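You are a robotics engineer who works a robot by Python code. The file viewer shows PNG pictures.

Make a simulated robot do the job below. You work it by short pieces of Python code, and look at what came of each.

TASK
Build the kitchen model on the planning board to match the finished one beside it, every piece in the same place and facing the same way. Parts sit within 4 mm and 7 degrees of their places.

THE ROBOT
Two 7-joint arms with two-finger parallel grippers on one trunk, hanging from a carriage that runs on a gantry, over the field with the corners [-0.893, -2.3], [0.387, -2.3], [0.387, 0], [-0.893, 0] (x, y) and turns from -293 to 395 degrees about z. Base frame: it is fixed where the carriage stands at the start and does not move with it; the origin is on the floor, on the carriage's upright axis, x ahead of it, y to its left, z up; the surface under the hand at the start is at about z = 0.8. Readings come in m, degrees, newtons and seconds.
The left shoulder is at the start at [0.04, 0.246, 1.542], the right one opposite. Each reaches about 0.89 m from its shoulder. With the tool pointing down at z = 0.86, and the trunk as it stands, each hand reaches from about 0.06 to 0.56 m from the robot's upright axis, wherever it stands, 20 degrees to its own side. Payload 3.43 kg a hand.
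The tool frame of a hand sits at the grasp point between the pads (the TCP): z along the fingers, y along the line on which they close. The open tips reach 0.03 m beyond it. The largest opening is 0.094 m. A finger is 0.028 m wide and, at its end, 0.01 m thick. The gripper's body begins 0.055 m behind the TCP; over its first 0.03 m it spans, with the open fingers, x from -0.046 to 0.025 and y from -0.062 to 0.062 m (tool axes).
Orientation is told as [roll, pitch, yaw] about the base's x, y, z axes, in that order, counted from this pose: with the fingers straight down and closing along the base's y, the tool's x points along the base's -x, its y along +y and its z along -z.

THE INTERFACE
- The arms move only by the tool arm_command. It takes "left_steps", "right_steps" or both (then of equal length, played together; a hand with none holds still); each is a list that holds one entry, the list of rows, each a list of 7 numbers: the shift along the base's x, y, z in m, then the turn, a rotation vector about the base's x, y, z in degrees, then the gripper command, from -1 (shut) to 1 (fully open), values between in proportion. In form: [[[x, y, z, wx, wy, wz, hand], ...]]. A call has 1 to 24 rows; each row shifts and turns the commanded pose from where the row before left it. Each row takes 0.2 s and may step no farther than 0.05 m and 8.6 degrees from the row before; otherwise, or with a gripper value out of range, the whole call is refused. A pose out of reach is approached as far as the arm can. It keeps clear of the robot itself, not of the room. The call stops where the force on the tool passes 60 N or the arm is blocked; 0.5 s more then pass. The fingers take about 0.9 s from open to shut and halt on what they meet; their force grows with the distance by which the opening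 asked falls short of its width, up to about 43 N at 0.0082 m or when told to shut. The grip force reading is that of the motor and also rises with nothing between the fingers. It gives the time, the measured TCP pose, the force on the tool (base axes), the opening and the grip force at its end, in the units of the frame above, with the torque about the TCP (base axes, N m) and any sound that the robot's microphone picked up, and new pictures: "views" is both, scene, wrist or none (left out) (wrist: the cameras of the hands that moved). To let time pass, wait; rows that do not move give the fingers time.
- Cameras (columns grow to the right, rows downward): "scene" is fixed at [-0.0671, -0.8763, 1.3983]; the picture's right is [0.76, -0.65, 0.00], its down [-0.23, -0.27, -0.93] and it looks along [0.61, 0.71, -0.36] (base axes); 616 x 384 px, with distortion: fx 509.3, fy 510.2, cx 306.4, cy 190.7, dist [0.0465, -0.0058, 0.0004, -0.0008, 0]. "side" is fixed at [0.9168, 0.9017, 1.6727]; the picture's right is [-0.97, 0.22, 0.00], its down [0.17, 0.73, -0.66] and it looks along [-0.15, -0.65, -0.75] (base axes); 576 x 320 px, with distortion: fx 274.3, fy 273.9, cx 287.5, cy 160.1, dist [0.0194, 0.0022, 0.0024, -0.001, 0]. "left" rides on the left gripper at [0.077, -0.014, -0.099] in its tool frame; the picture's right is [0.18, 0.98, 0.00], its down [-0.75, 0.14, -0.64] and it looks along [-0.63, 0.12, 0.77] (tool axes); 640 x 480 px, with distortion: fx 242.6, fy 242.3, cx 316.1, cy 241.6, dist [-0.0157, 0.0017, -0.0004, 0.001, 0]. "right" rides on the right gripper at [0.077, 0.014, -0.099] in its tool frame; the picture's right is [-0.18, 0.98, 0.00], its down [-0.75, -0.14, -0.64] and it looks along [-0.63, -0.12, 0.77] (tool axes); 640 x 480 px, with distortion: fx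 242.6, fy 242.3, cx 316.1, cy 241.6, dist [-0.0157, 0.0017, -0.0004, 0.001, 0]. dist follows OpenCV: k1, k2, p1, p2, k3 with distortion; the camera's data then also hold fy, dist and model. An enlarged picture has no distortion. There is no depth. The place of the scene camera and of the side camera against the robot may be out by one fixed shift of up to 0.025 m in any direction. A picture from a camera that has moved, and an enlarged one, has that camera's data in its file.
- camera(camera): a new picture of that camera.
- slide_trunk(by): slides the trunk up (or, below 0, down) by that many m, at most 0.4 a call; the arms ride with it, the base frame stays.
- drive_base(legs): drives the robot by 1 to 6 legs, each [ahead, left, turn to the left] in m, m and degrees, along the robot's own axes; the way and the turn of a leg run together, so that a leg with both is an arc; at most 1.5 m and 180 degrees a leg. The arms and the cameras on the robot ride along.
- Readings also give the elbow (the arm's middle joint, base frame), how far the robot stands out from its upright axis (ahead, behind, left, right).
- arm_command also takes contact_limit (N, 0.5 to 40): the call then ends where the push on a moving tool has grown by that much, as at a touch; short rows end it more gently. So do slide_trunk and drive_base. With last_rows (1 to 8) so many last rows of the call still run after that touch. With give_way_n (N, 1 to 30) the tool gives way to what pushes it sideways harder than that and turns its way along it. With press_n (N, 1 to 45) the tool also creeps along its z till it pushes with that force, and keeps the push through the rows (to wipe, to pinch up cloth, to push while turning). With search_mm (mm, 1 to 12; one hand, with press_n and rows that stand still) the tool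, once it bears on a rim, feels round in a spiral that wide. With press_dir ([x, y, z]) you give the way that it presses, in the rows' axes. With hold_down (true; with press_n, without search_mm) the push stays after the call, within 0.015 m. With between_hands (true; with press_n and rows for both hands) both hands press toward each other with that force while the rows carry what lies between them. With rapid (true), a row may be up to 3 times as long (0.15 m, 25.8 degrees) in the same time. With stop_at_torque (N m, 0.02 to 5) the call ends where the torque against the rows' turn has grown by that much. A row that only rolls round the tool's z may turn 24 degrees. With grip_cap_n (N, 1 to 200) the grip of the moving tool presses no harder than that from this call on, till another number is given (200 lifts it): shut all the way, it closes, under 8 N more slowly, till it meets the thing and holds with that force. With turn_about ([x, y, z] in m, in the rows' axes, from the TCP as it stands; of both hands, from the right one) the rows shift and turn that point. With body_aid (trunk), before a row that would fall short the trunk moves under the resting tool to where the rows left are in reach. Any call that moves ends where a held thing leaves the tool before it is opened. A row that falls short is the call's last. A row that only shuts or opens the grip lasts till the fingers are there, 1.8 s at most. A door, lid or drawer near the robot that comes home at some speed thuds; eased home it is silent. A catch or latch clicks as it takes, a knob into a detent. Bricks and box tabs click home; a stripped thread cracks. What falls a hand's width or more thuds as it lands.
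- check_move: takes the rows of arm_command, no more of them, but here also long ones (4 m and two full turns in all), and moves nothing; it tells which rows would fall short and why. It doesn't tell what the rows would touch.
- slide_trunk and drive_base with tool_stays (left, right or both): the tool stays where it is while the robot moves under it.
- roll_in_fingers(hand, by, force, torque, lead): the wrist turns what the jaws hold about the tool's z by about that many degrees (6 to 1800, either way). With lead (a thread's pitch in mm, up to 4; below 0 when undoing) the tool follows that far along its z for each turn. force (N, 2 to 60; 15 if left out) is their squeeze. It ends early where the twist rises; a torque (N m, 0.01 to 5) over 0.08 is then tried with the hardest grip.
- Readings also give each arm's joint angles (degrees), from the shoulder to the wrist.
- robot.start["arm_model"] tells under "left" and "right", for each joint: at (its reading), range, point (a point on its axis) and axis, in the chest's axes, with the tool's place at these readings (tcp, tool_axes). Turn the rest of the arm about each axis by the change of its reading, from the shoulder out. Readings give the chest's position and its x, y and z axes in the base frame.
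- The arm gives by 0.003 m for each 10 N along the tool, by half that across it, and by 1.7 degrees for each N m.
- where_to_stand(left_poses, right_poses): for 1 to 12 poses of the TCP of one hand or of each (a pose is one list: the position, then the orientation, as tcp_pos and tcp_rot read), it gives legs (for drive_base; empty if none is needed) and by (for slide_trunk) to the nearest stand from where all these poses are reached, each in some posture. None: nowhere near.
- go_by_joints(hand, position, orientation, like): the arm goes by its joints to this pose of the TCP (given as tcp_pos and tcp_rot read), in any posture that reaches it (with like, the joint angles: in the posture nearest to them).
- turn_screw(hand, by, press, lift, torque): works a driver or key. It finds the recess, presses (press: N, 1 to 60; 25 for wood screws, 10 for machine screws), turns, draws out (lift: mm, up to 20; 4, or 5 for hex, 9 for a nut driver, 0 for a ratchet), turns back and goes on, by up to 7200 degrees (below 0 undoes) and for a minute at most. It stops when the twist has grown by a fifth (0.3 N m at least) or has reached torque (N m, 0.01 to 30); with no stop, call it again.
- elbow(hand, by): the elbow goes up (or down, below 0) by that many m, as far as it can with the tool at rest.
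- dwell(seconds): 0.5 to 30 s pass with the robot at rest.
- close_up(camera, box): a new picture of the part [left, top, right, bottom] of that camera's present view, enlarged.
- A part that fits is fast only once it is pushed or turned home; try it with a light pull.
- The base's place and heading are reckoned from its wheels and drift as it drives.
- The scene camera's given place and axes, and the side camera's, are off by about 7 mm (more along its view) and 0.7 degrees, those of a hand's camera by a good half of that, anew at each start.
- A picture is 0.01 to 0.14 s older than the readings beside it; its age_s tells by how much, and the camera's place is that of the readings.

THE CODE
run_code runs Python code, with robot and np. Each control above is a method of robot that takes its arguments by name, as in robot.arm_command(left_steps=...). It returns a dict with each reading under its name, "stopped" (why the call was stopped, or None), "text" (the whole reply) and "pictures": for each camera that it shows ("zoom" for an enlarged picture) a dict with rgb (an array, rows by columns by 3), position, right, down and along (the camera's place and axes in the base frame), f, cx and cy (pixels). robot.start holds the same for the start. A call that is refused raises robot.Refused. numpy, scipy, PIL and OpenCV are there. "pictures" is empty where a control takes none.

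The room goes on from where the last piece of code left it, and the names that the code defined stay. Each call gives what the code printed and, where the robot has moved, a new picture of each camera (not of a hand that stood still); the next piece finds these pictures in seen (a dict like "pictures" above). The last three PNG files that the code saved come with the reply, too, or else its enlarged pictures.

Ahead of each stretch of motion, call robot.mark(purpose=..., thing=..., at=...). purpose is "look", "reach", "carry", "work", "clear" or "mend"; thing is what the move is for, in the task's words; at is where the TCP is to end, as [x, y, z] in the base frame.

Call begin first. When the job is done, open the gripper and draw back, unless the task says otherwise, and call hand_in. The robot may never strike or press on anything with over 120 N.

Request:
begin()

```text
The code runs in /workdir/runs/start0.
t: 0.0
left_tcp_pos: [0.5736, 0.3087, 1.097]
left_tcp_rot: [0.0, -0.1, 0.0]
left_ft_force: [-0.6, -0.6, 1.0]
left_ft_torque: [-0.02, 0.01, 0.0]
left_grip_width: 0.0941
left_grip_force: 0.0
left_joint angles: [25.6, 3.2, 4.7, 74.8, 4.7, -100.7, -10.3]
left_elbow: [0.2142, 0.266, 1.2513]
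right_tcp_pos: [0.614, -0.191, 1.1216]
right_tcp_rot: [0.0, 0.0, 0.0]
right_ft_force: [0.4, -0.4, 0.1]
right_ft_torque: [-0.03, 0.0, 0.02]
right_grip_width: 0.0942
right_grip_force: 0.2
right_joint angles: [34.0, -3.0, -5.0, 66.0, 1.8, -100.1, 4.1]
right_elbow: [0.257, -0.2254, 1.2771]
trunk travel left (down, up): [-0.695, 0.086]
robot x, y, heading: [-0.0011, -0.0022, 0.2]
stands out: [0.66, 0.094, 0.371, 0.306]
chest position: [-0.0002, 0.0005, 1.5413]
chest axes: [[1.0, 0.0, 0.0], [0.0, 1.0, 0.0], [0.0, 0.0, 1.0]]
at 0 s; pictures: scene, right, left, side
```

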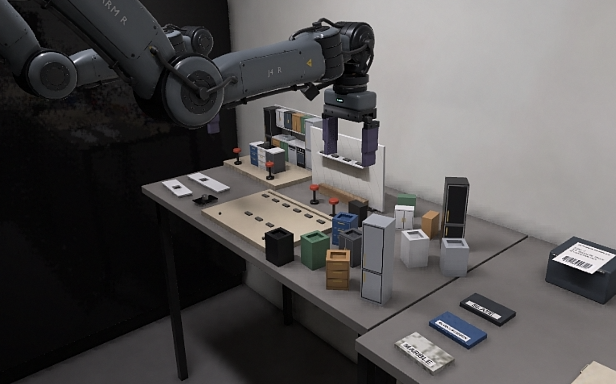

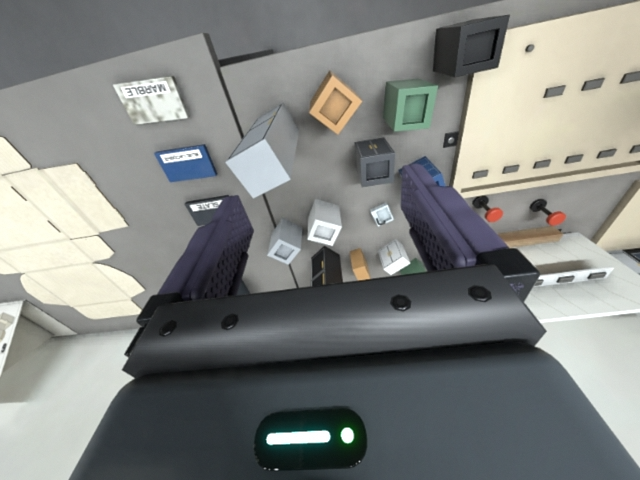

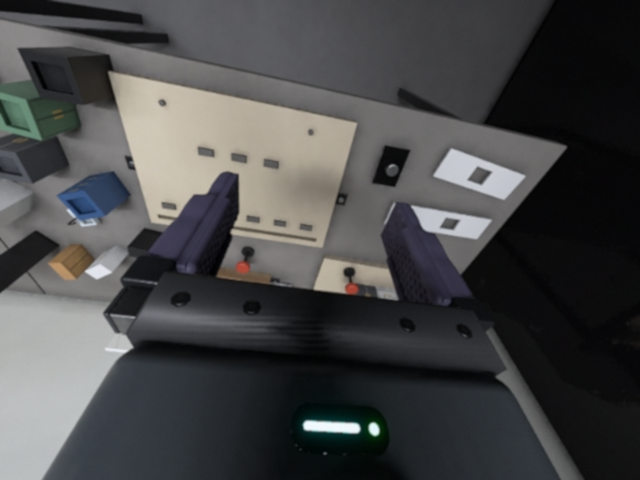

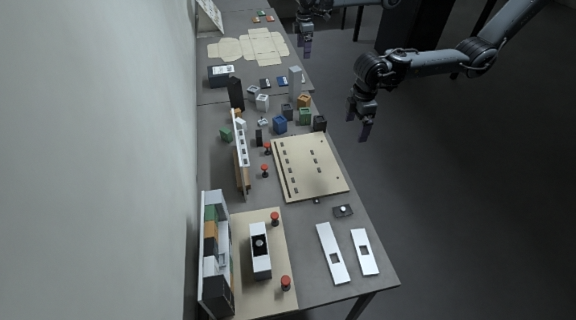

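```python
print(robot.start.keys())
for k,v in robot.start['pictures'].items():
    print(k,{a:(b if a!='rgb' else b.shape) for a,b in v.items()})
r=robot.close_up(camera='scene',box=[215,95,335,195])
print(r['text'])
print({a:(b if a!='rgb' else b.shape) for a,b in r['pictures']['zoom'].items()})
r=robot.close_up(camera='side',box=[185,180,315,320])
r=robot.close_up(camera='scene',box=[300,165,480,315])
```

```text
dict_keys(['stopped', 'text', 't', 'left_tcp_pos', 'left_tcp_rot', 'left_ft_force', 'left_ft_torque', 'left_grip_width', 'left_grip_force', 'left_joint angles', 'left_elbow', 'right_tcp_pos', 'right_tcp_rot', 'right_ft_force', 'right_ft_torque', 'right_grip_width', 'right_grip_force', 'right_joint angles', 'right_elbow', 'trunk travel left (down, up)', 'robot x, y, heading', 'stands out', 'chest position', 'chest axes', 'pictures', 'arm_model'])
scene {'position': array([-0.0671, -0.8763,  1.3983]), 'right': array([ 0.7602, -0.6496,  0.    ]), 'down': array([-0.234 , -0.2739, -0.9329]), 'along': array([ 0.606 ,  0.7092, -0.3602]), 'f': 509.3, 'cx': 306.4, 'cy': 190.7, 'fy': 510.2, 'dist': array([ 0.0465, -0.0058,  0.0004, -0.0008,  0.    ]), 'model': 'radial', 'age_s': 0.094, 'rgb': (384, 616, 3)}
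right {'position': array([ 0.5369, -0.1771,  1.2205]), 'right': array([0.1846, 0.9828, 0.    ]), 'down': array([ 0.7535, -0.1416,  0.642 ]), 'along': array([ 0.6309, -0.1185, -0.7667]), 'f': 242.6, 'cx': 316.1, 'cy': 241.6, 'fy': 242.3, 'dist': array([-0.0157,  0.0017, -0.0004,  0.001 ,  0.    ]), 'model': 'radial', 'age_s': 0.063, 'rgb': (480, 640, 3)}
left {'position': array([0.4953, 0.2941, 1.1959]), 'right': array([-1.836e-01,  9.830e-01, -2.000e-04]), 'down': array([0.7541, 0.141 , 0.6414]), 'along': array([ 0.6306,  0.1177, -0.7672]), 'f': 242.6, 'cx': 316.1, 'cy': 241.6, 'fy': 242.3, 'dist': array([-0.0157,  0.0017, -0.0004,  0.001 ,  0.    ]), 'model': 'radial', 'age_s': 0.068, 'rgb': (480, 640, 3)}
side {'position': array([0.9168, 0.9017, 1.6727]), 'right': array([-0.9748,  0.223 ,  0.    ]), 'down': array([ 0.1669,  0.7293, -0.6635]), 'along': array([-0.148 , -0.6468, -0.7481]), 'f': 274.3, 'cx': 287.5, 'cy': 160.1, 'fy': 273.9, 'dist': array([ 0.0194,  0.0022,  0.0024, -0.001 ,  0.    ]), 'model': 'radial', 'age_s': 0.091, 'rgb': (320, 576, 3)}
3.87 times; it has an f, cx and cy of its own
{'position': array([-0.0671, -0.8763,  1.3983]), 'right': array([ 0.7602, -0.6496,  0.    ]), 'down': array([-0.234 , -0.2739, -0.9329]), 'along': array([ 0.606 ,  0.7092, -0.3602]), 'f': 1968.6, 'cx': 429.0, 'cy': 368.5, 'age_s': 0.094, 'rgb': (385, 616, 3)}
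at 0 s; pictures: 002_zoom.png, 003_zoom.png, 004_zoom.png
```

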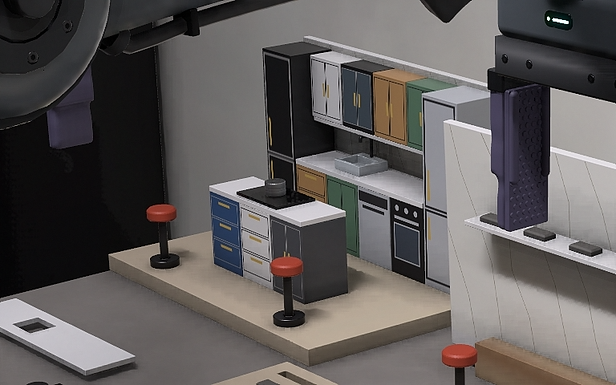

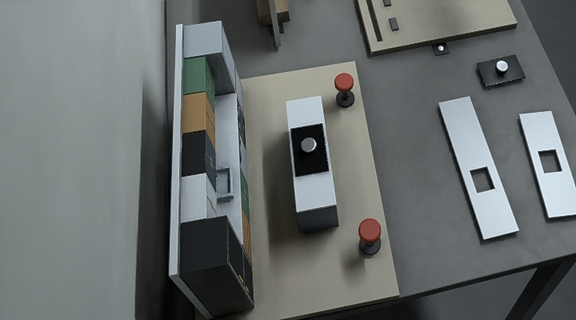

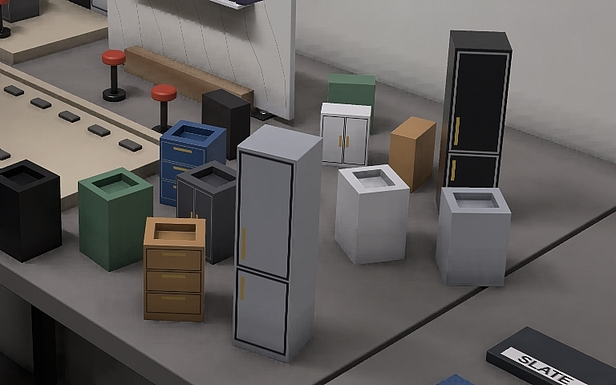

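```python
import os
from PIL import Image
print(os.listdir('.'))
Z={}
def zoom(cam,box,name=None):
    r=robot.close_up(camera=cam,box=list(box))
    p=r['pictures']['zoom']
    if name: Z[name]=p
    return p
zoom('scene',[255,100,325,170],'s_back')
zoom('scene',[228,130,298,190],'s_isl')
zoom('scene',[300,120,400,220],'s_wall')
```

```text
['now.json', '.link', '.new', '.mark', '.shown', 'printed.txt', 'pics']
at 0 s; pictures: 005_zoom.png, 006_zoom.png, 007_zoom.png
```

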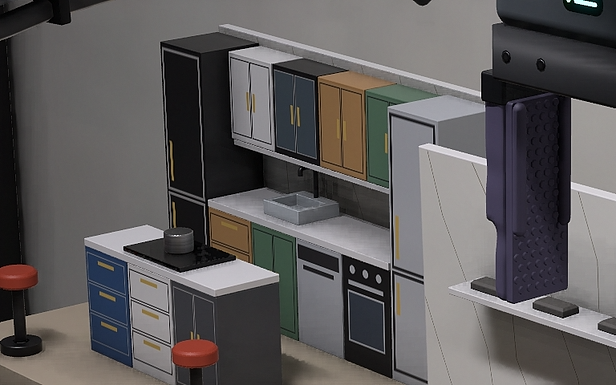

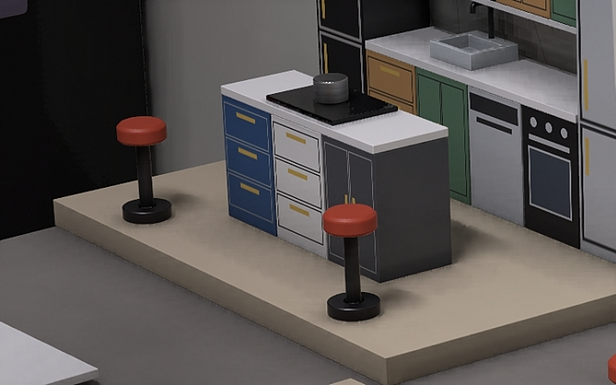

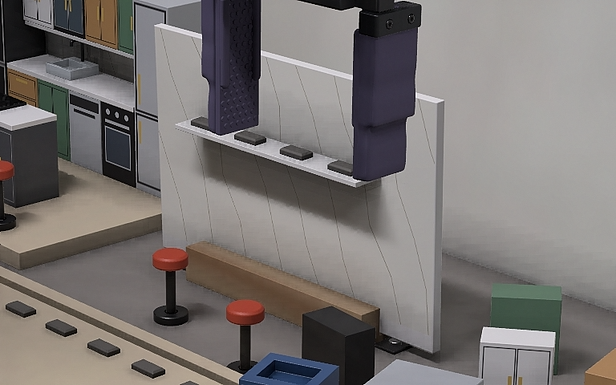

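```python
zoom('scene',[195,180,345,270],'s_board')
zoom('scene',[150,165,250,215],'s_tops')
zoom('side',[215,100,360,215],'d_board')
```

```text
at 0 s; pictures: 008_zoom.png, 009_zoom.png, 010_zoom.png
```

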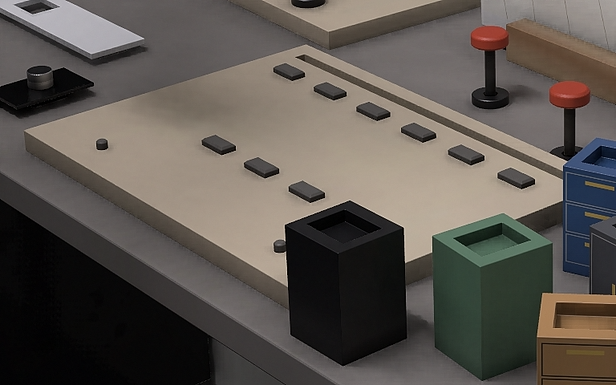

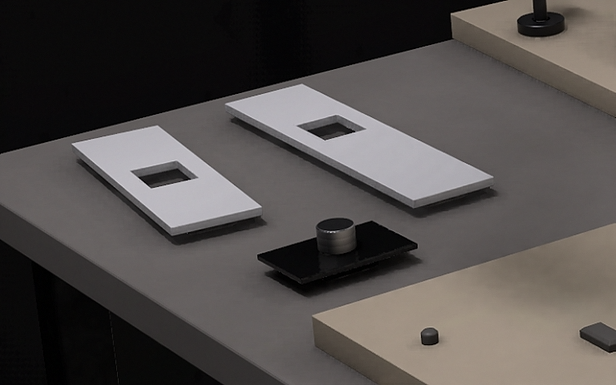

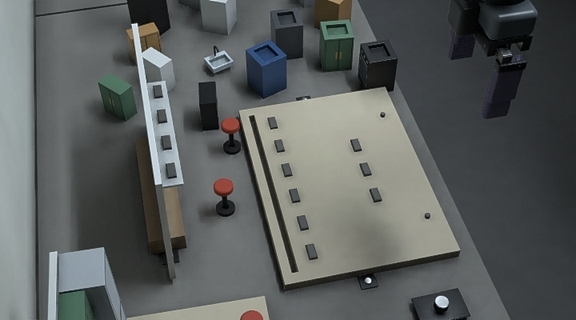

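```python
zoom('side',[210,60,340,150],'d_parts')
zoom('right',[215,50,475,290],'r_parts')
zoom('left',[100,60,380,290],'l_board')
```

```text
at 0 s; pictures: 011_zoom.png, 012_zoom.png, 013_zoom.png
```

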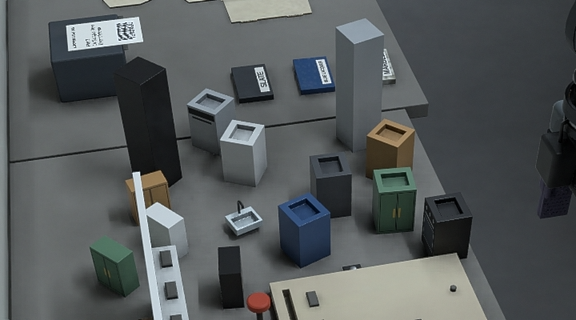

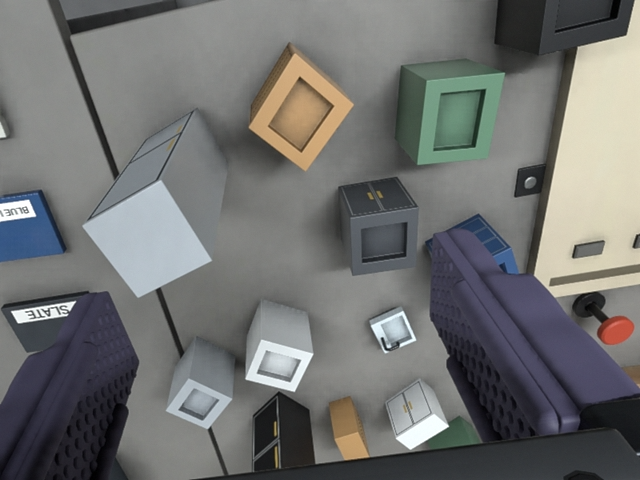

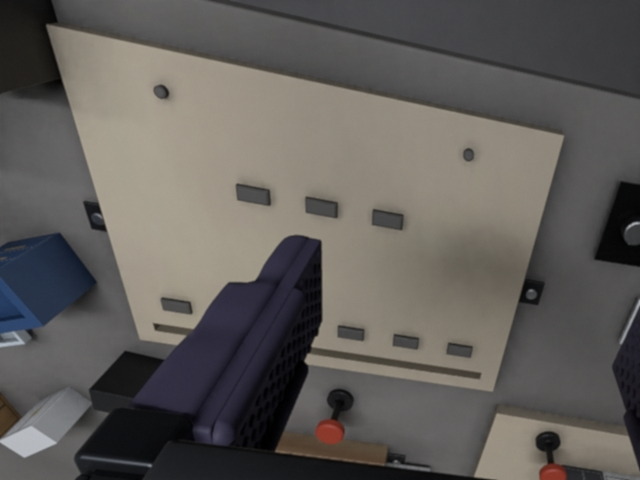

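```python
import cv2, pickle
from scipy.spatial.transform import Rotation as Rot
from scipy.optimize import least_squares
np.set_printoptions(precision=4,suppress=True,linewidth=150)
print(os.listdir('pics'))
def camR(p): return np.array([p['right'],p['down'],p['along']])
def proj(p,X):
    X=np.atleast_2d(np.array(X,float)); c=(X-p['position'])@camR(p).T
    x=c[:,0]/c[:,2]; y=c[:,1]/c[:,2]
    if 'dist' in p:
        k1,k2,p1,p2,k3=p['dist']; r2=x*x+y*y; f=1+k1*r2+k2*r2*r2+k3*r2**3
        x,y=x*f+2*p1*x*y+p2*(r2+2*x*x), y*f+p1*(r2+2*y*y)+2*p2*x*y
    return np.stack([p['f']*x+p['cx'],p.get('fy',p['f'])*y+p['cy']],1)
def ray(p,uv):
    x=(uv[0]-p['cx'])/p['f']; y=(uv[1]-p['cy'])/p.get('fy',p['f'])
    if 'dist' in p:
        x,y=cv2.undistortPoints(np.array([[[x,y]]],float),np.eye(3),np.array(p['dist'],float))[0,0]
    d=np.array([x,y,1.])@camR(p); return d/np.linalg.norm(d)
def onz(p,uv,z):
    d=ray(p,uv); return p['position']+d*(z-p['position'][2])/d[2]
def tri(obs):
    A=np.zeros((3,3)); b=np.zeros(3)
    for p,uv in obs:
        d=ray(p,uv); M=np.eye(3)-np.outer(d,d); A+=M; b+=M@p['position']
    X=np.linalg.solve(A,b)
    return X,[round(1000*np.linalg.norm(np.cross(X-p['position'],ray(p,uv))),1) for p,uv in obs]
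print('pegL',tri([(Z['s_board'],(101,142)),(Z['d_board'],(427,215)),(Z['l_board'],(468,154))]))
print('pegR',tri([(Z['s_board'],(280,243)),(Z['d_board'],(383,114)),(Z['l_board'],(161,91))]))
print('cornerFL',tri([(Z['s_board'],(24,130)),(Z['d_board'],(459,249)),(Z['l_board'],(563,135))]))
print('cornerBL',tri([(Z['s_board'],(306,44)),(Z['d_board'],(284,286)),(Z['l_board'],(494,391))]))
print('cornerFR',tri([(Z['d_board'],(386,88)),(Z['l_board'],(47,24))]))
print('cornerBR',tri([(Z['d_board'],(239,110)),(Z['l_board'],(139,340)),(Z['r_parts'],(533,297))]))
print('fin FR',tri([(Z['s_isl'],(387,358)),(Z['d_board'],(264,297)),(Z['l_board'],(496,412))]))
print(robot.start['arm_model'])
```

```text
['011_zoom.png', '001_scene.png', '001_right.png', '007_zoom.json', '012_zoom.json', '004_zoom.png', '013_zoom.json', '008_zoom.png', '000_scene.png', '003_zoom.json', '005_zoom.png', '000_left.json', '001_right.json', '000_left.png', '002_zoom.json', '000_scene.json', '012_zoom.png', '011_zoom.json', '007_zoom.png', '001_side.png', '001_side.json', '010_zoom.json', '008_zoom.json', '009_zoom.png', '000_right.png', '001_left.png', '001_left.json', '006_zoom.json', '006_zoom.png', '004_zoom.json', '000_side.json', '010_zoom.png', '013_zoom.png', '003_zoom.png', '009_zoom.json', '002_zoom.png', '005_zoom.json', '001_scene.json', '000_right.json', '000_side.png']
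pegL (array([0.5946, 0.2989, 0.8249]), [np.float64(15.9), np.float64(16.0), np.float64(6.5)])
pegR (array([0.594 , 0.0908, 0.8228]), [np.float64(16.2), np.float64(17.3), np.float64(8.1)])
cornerFL (array([0.5708, 0.3619, 0.8214]), [np.float64(15.8), np.float64(15.9), np.float64(6.6)])
cornerBL (array([0.8141, 0.3619, 0.8207]), [np.float64(17.5), np.float64(15.4), np.float64(6.4)])
cornerFR (array([0.565 , 0.0596, 0.8511]), [np.float64(1.9), np.float64(1.9)])
cornerBR (array([0.804 , 0.0343, 0.8269]), [np.float64(6.0), np.float64(6.5), np.float64(5.0)])
fin FR (array([0.8432, 0.3708, 0.8202]), [np.float64(17.9), np.float64(15.9), np.float64(5.5)])
{'left': {'at': [25.63, 3.24, 4.7, 74.83, 4.73, -100.67, -10.28], 'range': [[-66.0, 170.0], [-23.0, 147.0], [-147.0, 147.0], [2.0, 144.0], [-84.0, 84.0], [-115.0, 115.0], [-172.0, 172.0]], 'point': [[0.04, 0.1732, 0.0], [0.04, 0.2462, 0.0], [0.0839, 0.2519, -0.0915], [0.2143, 0.2679, -0.2914], [0.4969, 0.2954, -0.2699], [0.5725, 0.3091, -0.2554], [0.5725, 0.3091, -0.3104]], 'axis': [[0.0, -1.0, 0.0], [0.9016, 0.0, 0.4325], [-0.4318, -0.0564, 0.9002], [0.0981, -0.9951, -0.0153], [-0.1822, -0.0331, 0.9827], [0.1785, -0.9839, 0.0], [0.0, 0.0, 1.0]], 'slides': [False, False, False, False, False, False, False], 'tcp': [0.5725, 0.3091, -0.4454], 'tool_axes': [[-1.0, -0.0001, 0.0], [-0.0001, 1.0, 0.0], [0.0, 0.0, -1.0]]}, 'right': {'at': [33.95, -3.01, -5.04, 66.03, 1.79, -100.1, 4.1], 'range': [[-66.0, 170.0], [-23.0, 147.0], [-147.0, 147.0], [2.0, 144.0], [-84.0, 84.0], [-115.0, 115.0], [-172.0, 172.0]], 'point': [[0.04, -0.1732, 0.0], [0.04, -0.2462, 0.0], [0.0967, -0.2408, -0.0842], [0.2547, -0.2256, -0.2631], [0.5374, -0.1965, -0.2443], [0.6141, -0.191, -0.2306], [0.6141, -0.191, -0.2856]], 'axis': [[0.0, -1.0, 0.0], [-0.8295, 0.0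, -0.5585], [0.5578, 0.0526, -0.8283], [0.1021, -0.9948, 0.0056], [0.175, 0.0124, -0.9845], [0.0715, -0.9974, 0.0001], [0.0001, -0.0001, -1.0]], 'slides': [False, False, False, False, False, False, False], 'tcp': [0.6141, -0.191, -0.4206], 'tool_axes': [[-1.0, -0.0001, -0.0001], [-0.0001, 1.0, -0.0001], [0.0001, -0.0001, -1.0]]}}
at 0 s; pictures: none, as the robot has not moved
```

```python
import time
SZ={'scene':(616,384),'side':(576,320),'left':(640,480),'right':(640,480)}
F0={'scene':(509.3,306.4,190.7),'side':(274.3,287.5,160.1),'left':(242.6,316.1,241.6),'right':(242.6,316.1,241.6)}
def hires(cam,box,s=5):
    W,H=SZ[cam]; tw,th=W/s,H/s
    l,t,r,b=box
    nx=max(1,int(np.ceil((r-l-6)/(tw-6)))); ny=max(1,int(np.ceil((b-t-6)/(th-6))))
    f0,cx0,cy0=F0[cam]
    f=f0*s; cx=(cx0-l)*s; cy=(cy0-t)*s
    w,h=int((r-l)*s),int((b-t)*s)
    acc=np.zeros((h,w,3),np.float32); wt=np.zeros((h,w),np.float32)
    for i in range(nx):
        for j in range(ny):
            x0=l+(r-l-tw)*(i/(nx-1) if nx>1 else .5); y0=t+(b-t-th)*(j/(ny-1) if ny>1 else .5)
            x0=min(max(x0,0),W-tw); y0=min(max(y0,0),H-th)
            p=robot.close_up(camera=cam,box=[int(round(x0)),int(round(y0)),min(W,int(round(x0+tw))),min(H,int(round(y0+th)))])['pictures']['zoom']
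            k=f/p['f']; M=np.array([[k,0,cx-k*p['cx']],[0,k,cy-k*p['cy']]])
            hh,ww=p['rgb'].shape[:2]
            m=np.minimum.outer(np.minimum(np.arange(hh),np.arange(hh)[::-1]),np.minimum(np.arange(ww),np.arange(ww)[::-1])).astype(np.float32).clip(0,20)+1e-3
            im=cv2.warpAffine(p['rgb'].astype(np.float32),M,(w,h),flags=cv2.INTER_LINEAR,borderMode=cv2.BORDER_REPLICATE); m=cv2.warpAffine(m,M,(w,h))
            acc+=im*m[...,None]; wt+=m
    rgb=(acc/np.maximum(wt,1e-6)[...,None]).clip(0,255).astype(np.uint8)
    return dict(position=p['position'],right=p['right'],down=p['down'],along=p['along'],f=f,cx=cx,cy=cy,rgb=rgb,cam=cam)
t0=time.time()
V={}
V['s0']=hires('scene',[135,95,485,320],5); print(time.time()-t0)
V['d0']=hires('side',[180,55,405,320],6); print(time.time()-t0)
Image.fromarray(V['s0']['rgb']).save('s0.png'); Image.fromarray(V['d0']['rgb']).save('d0.png')
```

```text
4.533552169799805
10.625576257705688
at 0 s; pictures: s0.png, d0.png
```

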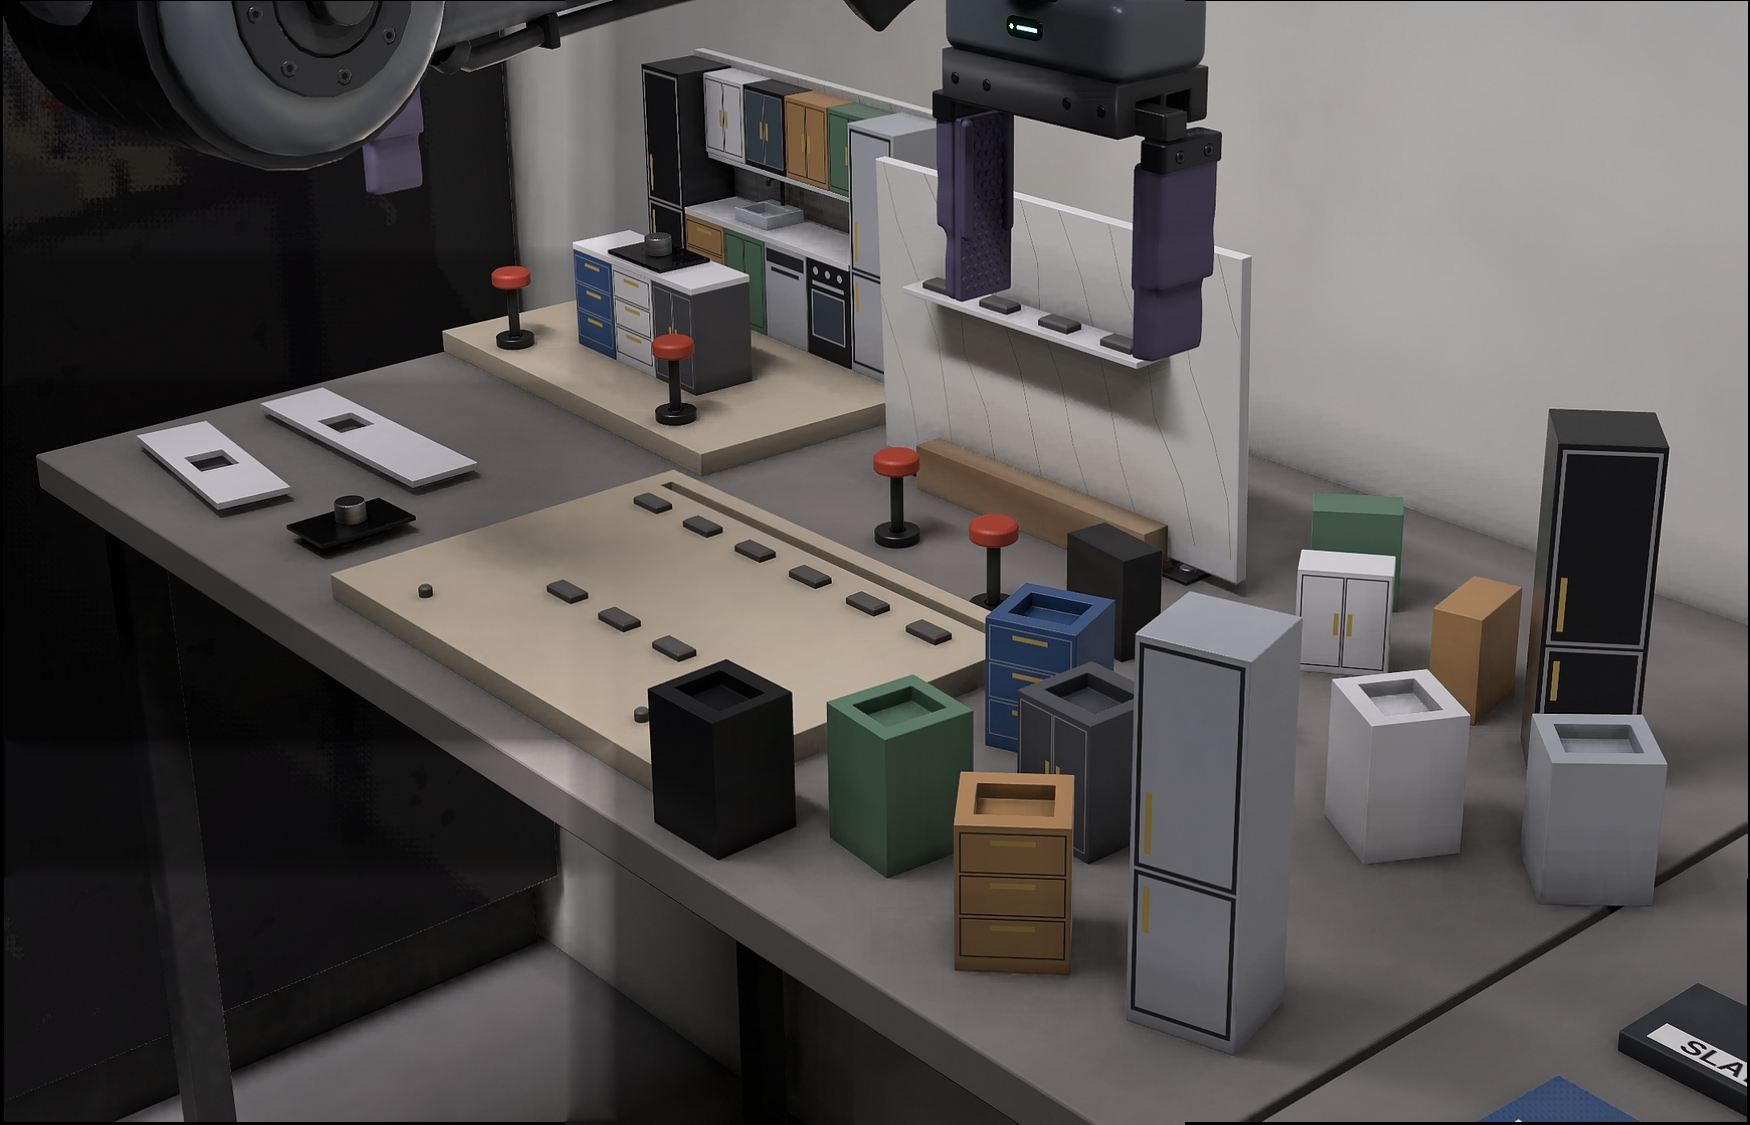

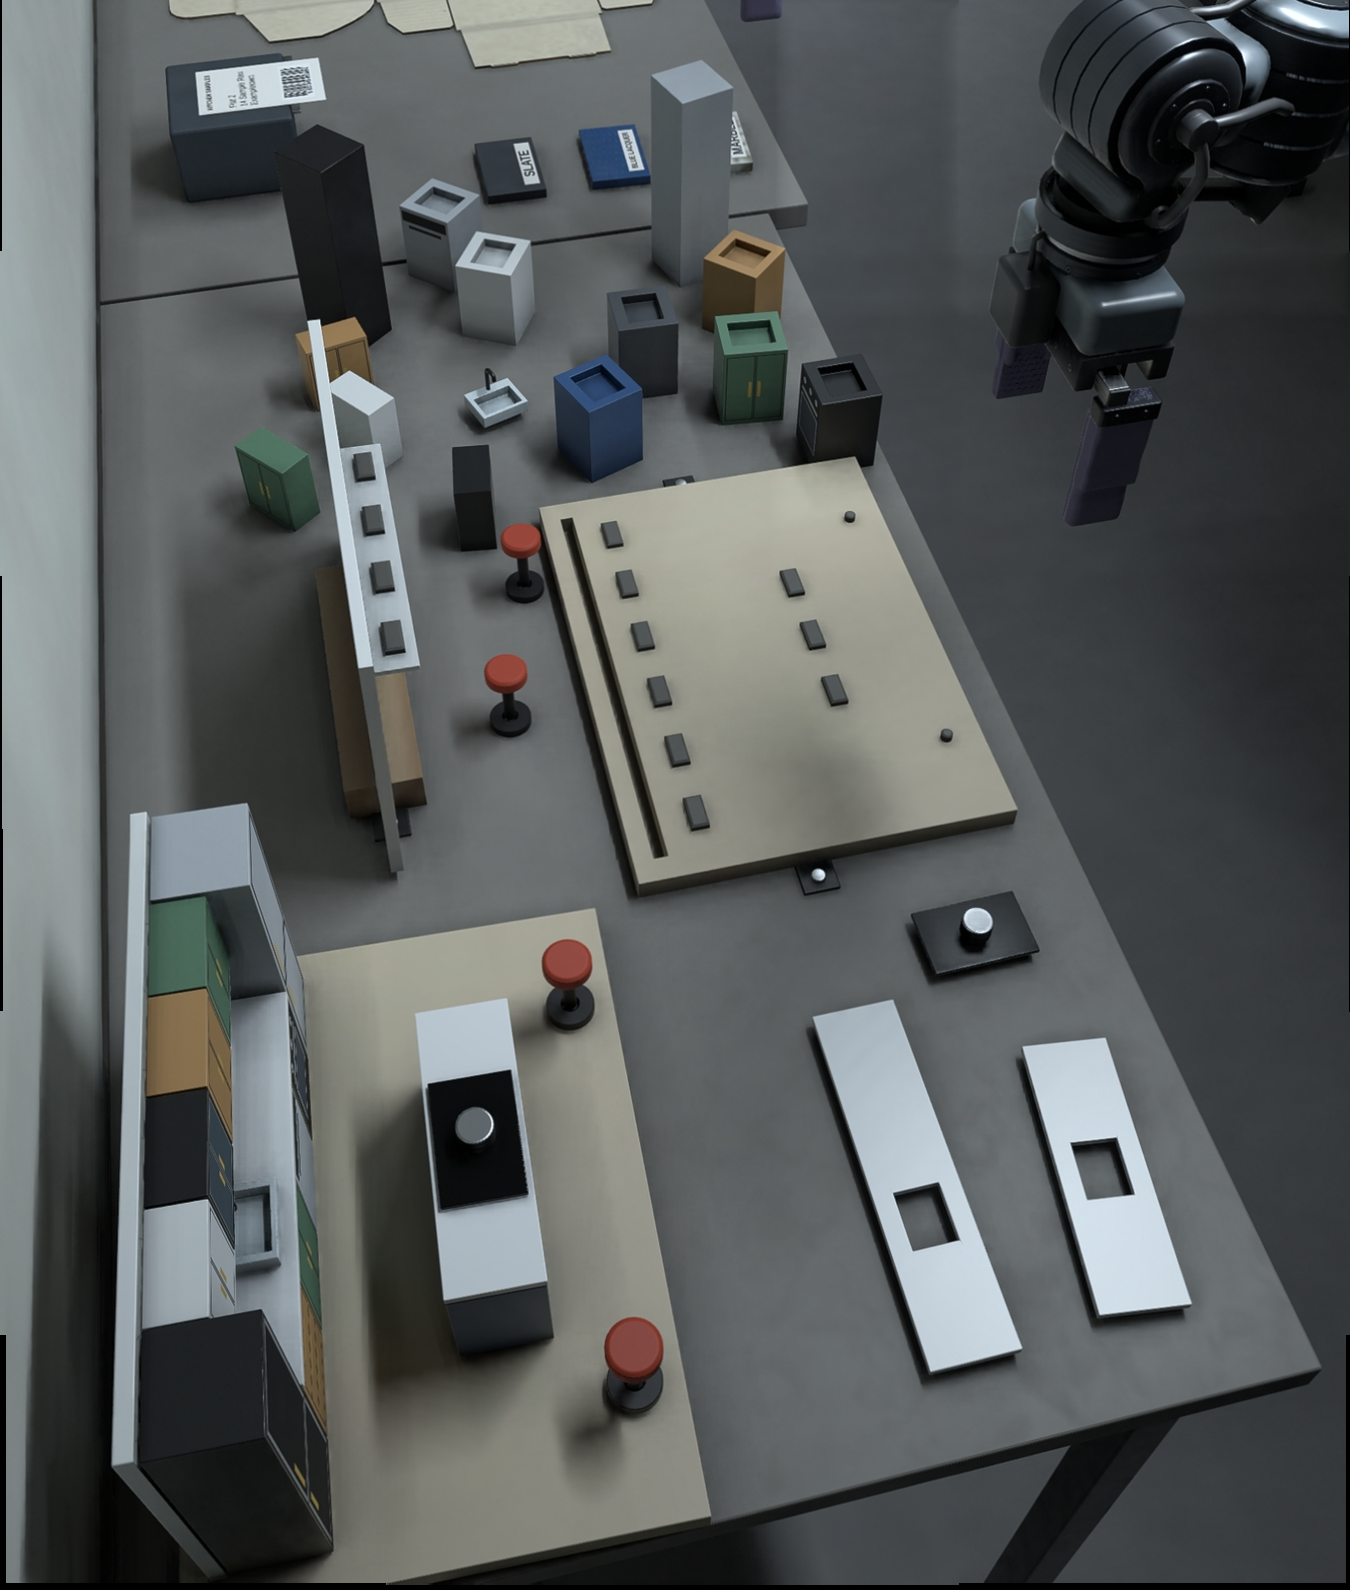

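```python
V['l0']=hires('left',[10,35,570,320],3)
V['r0']=hires('right',[200,0,640,330],4)
Image.fromarray(V['l0']['rgb']).save('l0.png'); Image.fromarray(V['r0']['rgb']).save('r0.png')
for k in V: print(k,{a:(b if a!='rgb' else b.shape) for a,b in V[k].items()})
```

```text
s0 {'position': array([-0.0671, -0.8763,  1.3983]), 'right': array([ 0.7602, -0.6496,  0.    ]), 'down': array([-0.234 , -0.2739, -0.9329]), 'along': array([ 0.606 ,  0.7092, -0.3602]), 'f': 2546.5, 'cx': 856.9999999999999, 'cy': 478.49999999999994, 'rgb': (1125, 1750, 3), 'cam': 'scene'}
d0 {'position': array([0.9168, 0.9017, 1.6727]), 'right': array([-0.9748,  0.223 ,  0.    ]), 'down': array([ 0.1669,  0.7293, -0.6635]), 'along': array([-0.148 , -0.6468, -0.7481]), 'f': 1645.8000000000002, 'cx': 645.0, 'cy': 630.5999999999999, 'rgb': (1590, 1350, 3), 'cam': 'side'}
l0 {'position': array([0.4953, 0.2941, 1.1959]), 'right': array([-0.1836,  0.983 , -0.0002]), 'down': array([0.7541, 0.141 , 0.6414]), 'along': array([ 0.6306,  0.1177, -0.7672]), 'f': 727.8, 'cx': 918.3000000000001, 'cy': 619.8, 'rgb': (855, 1680, 3), 'cam': 'left'}
r0 {'position': array([ 0.5369, -0.1771,  1.2205]), 'right': array([0.1846, 0.9828, 0.    ]), 'down': array([ 0.7535, -0.1416,  0.642 ]), 'along': array([ 0.6309, -0.1185, -0.7667]), 'f': 970.4, 'cx': 464.4000000000001, 'cy': 966.4, 'rgb': (1320, 1760, 3), 'cam': 'right'}
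at 0 s; pictures: l0.png, r0.png
```

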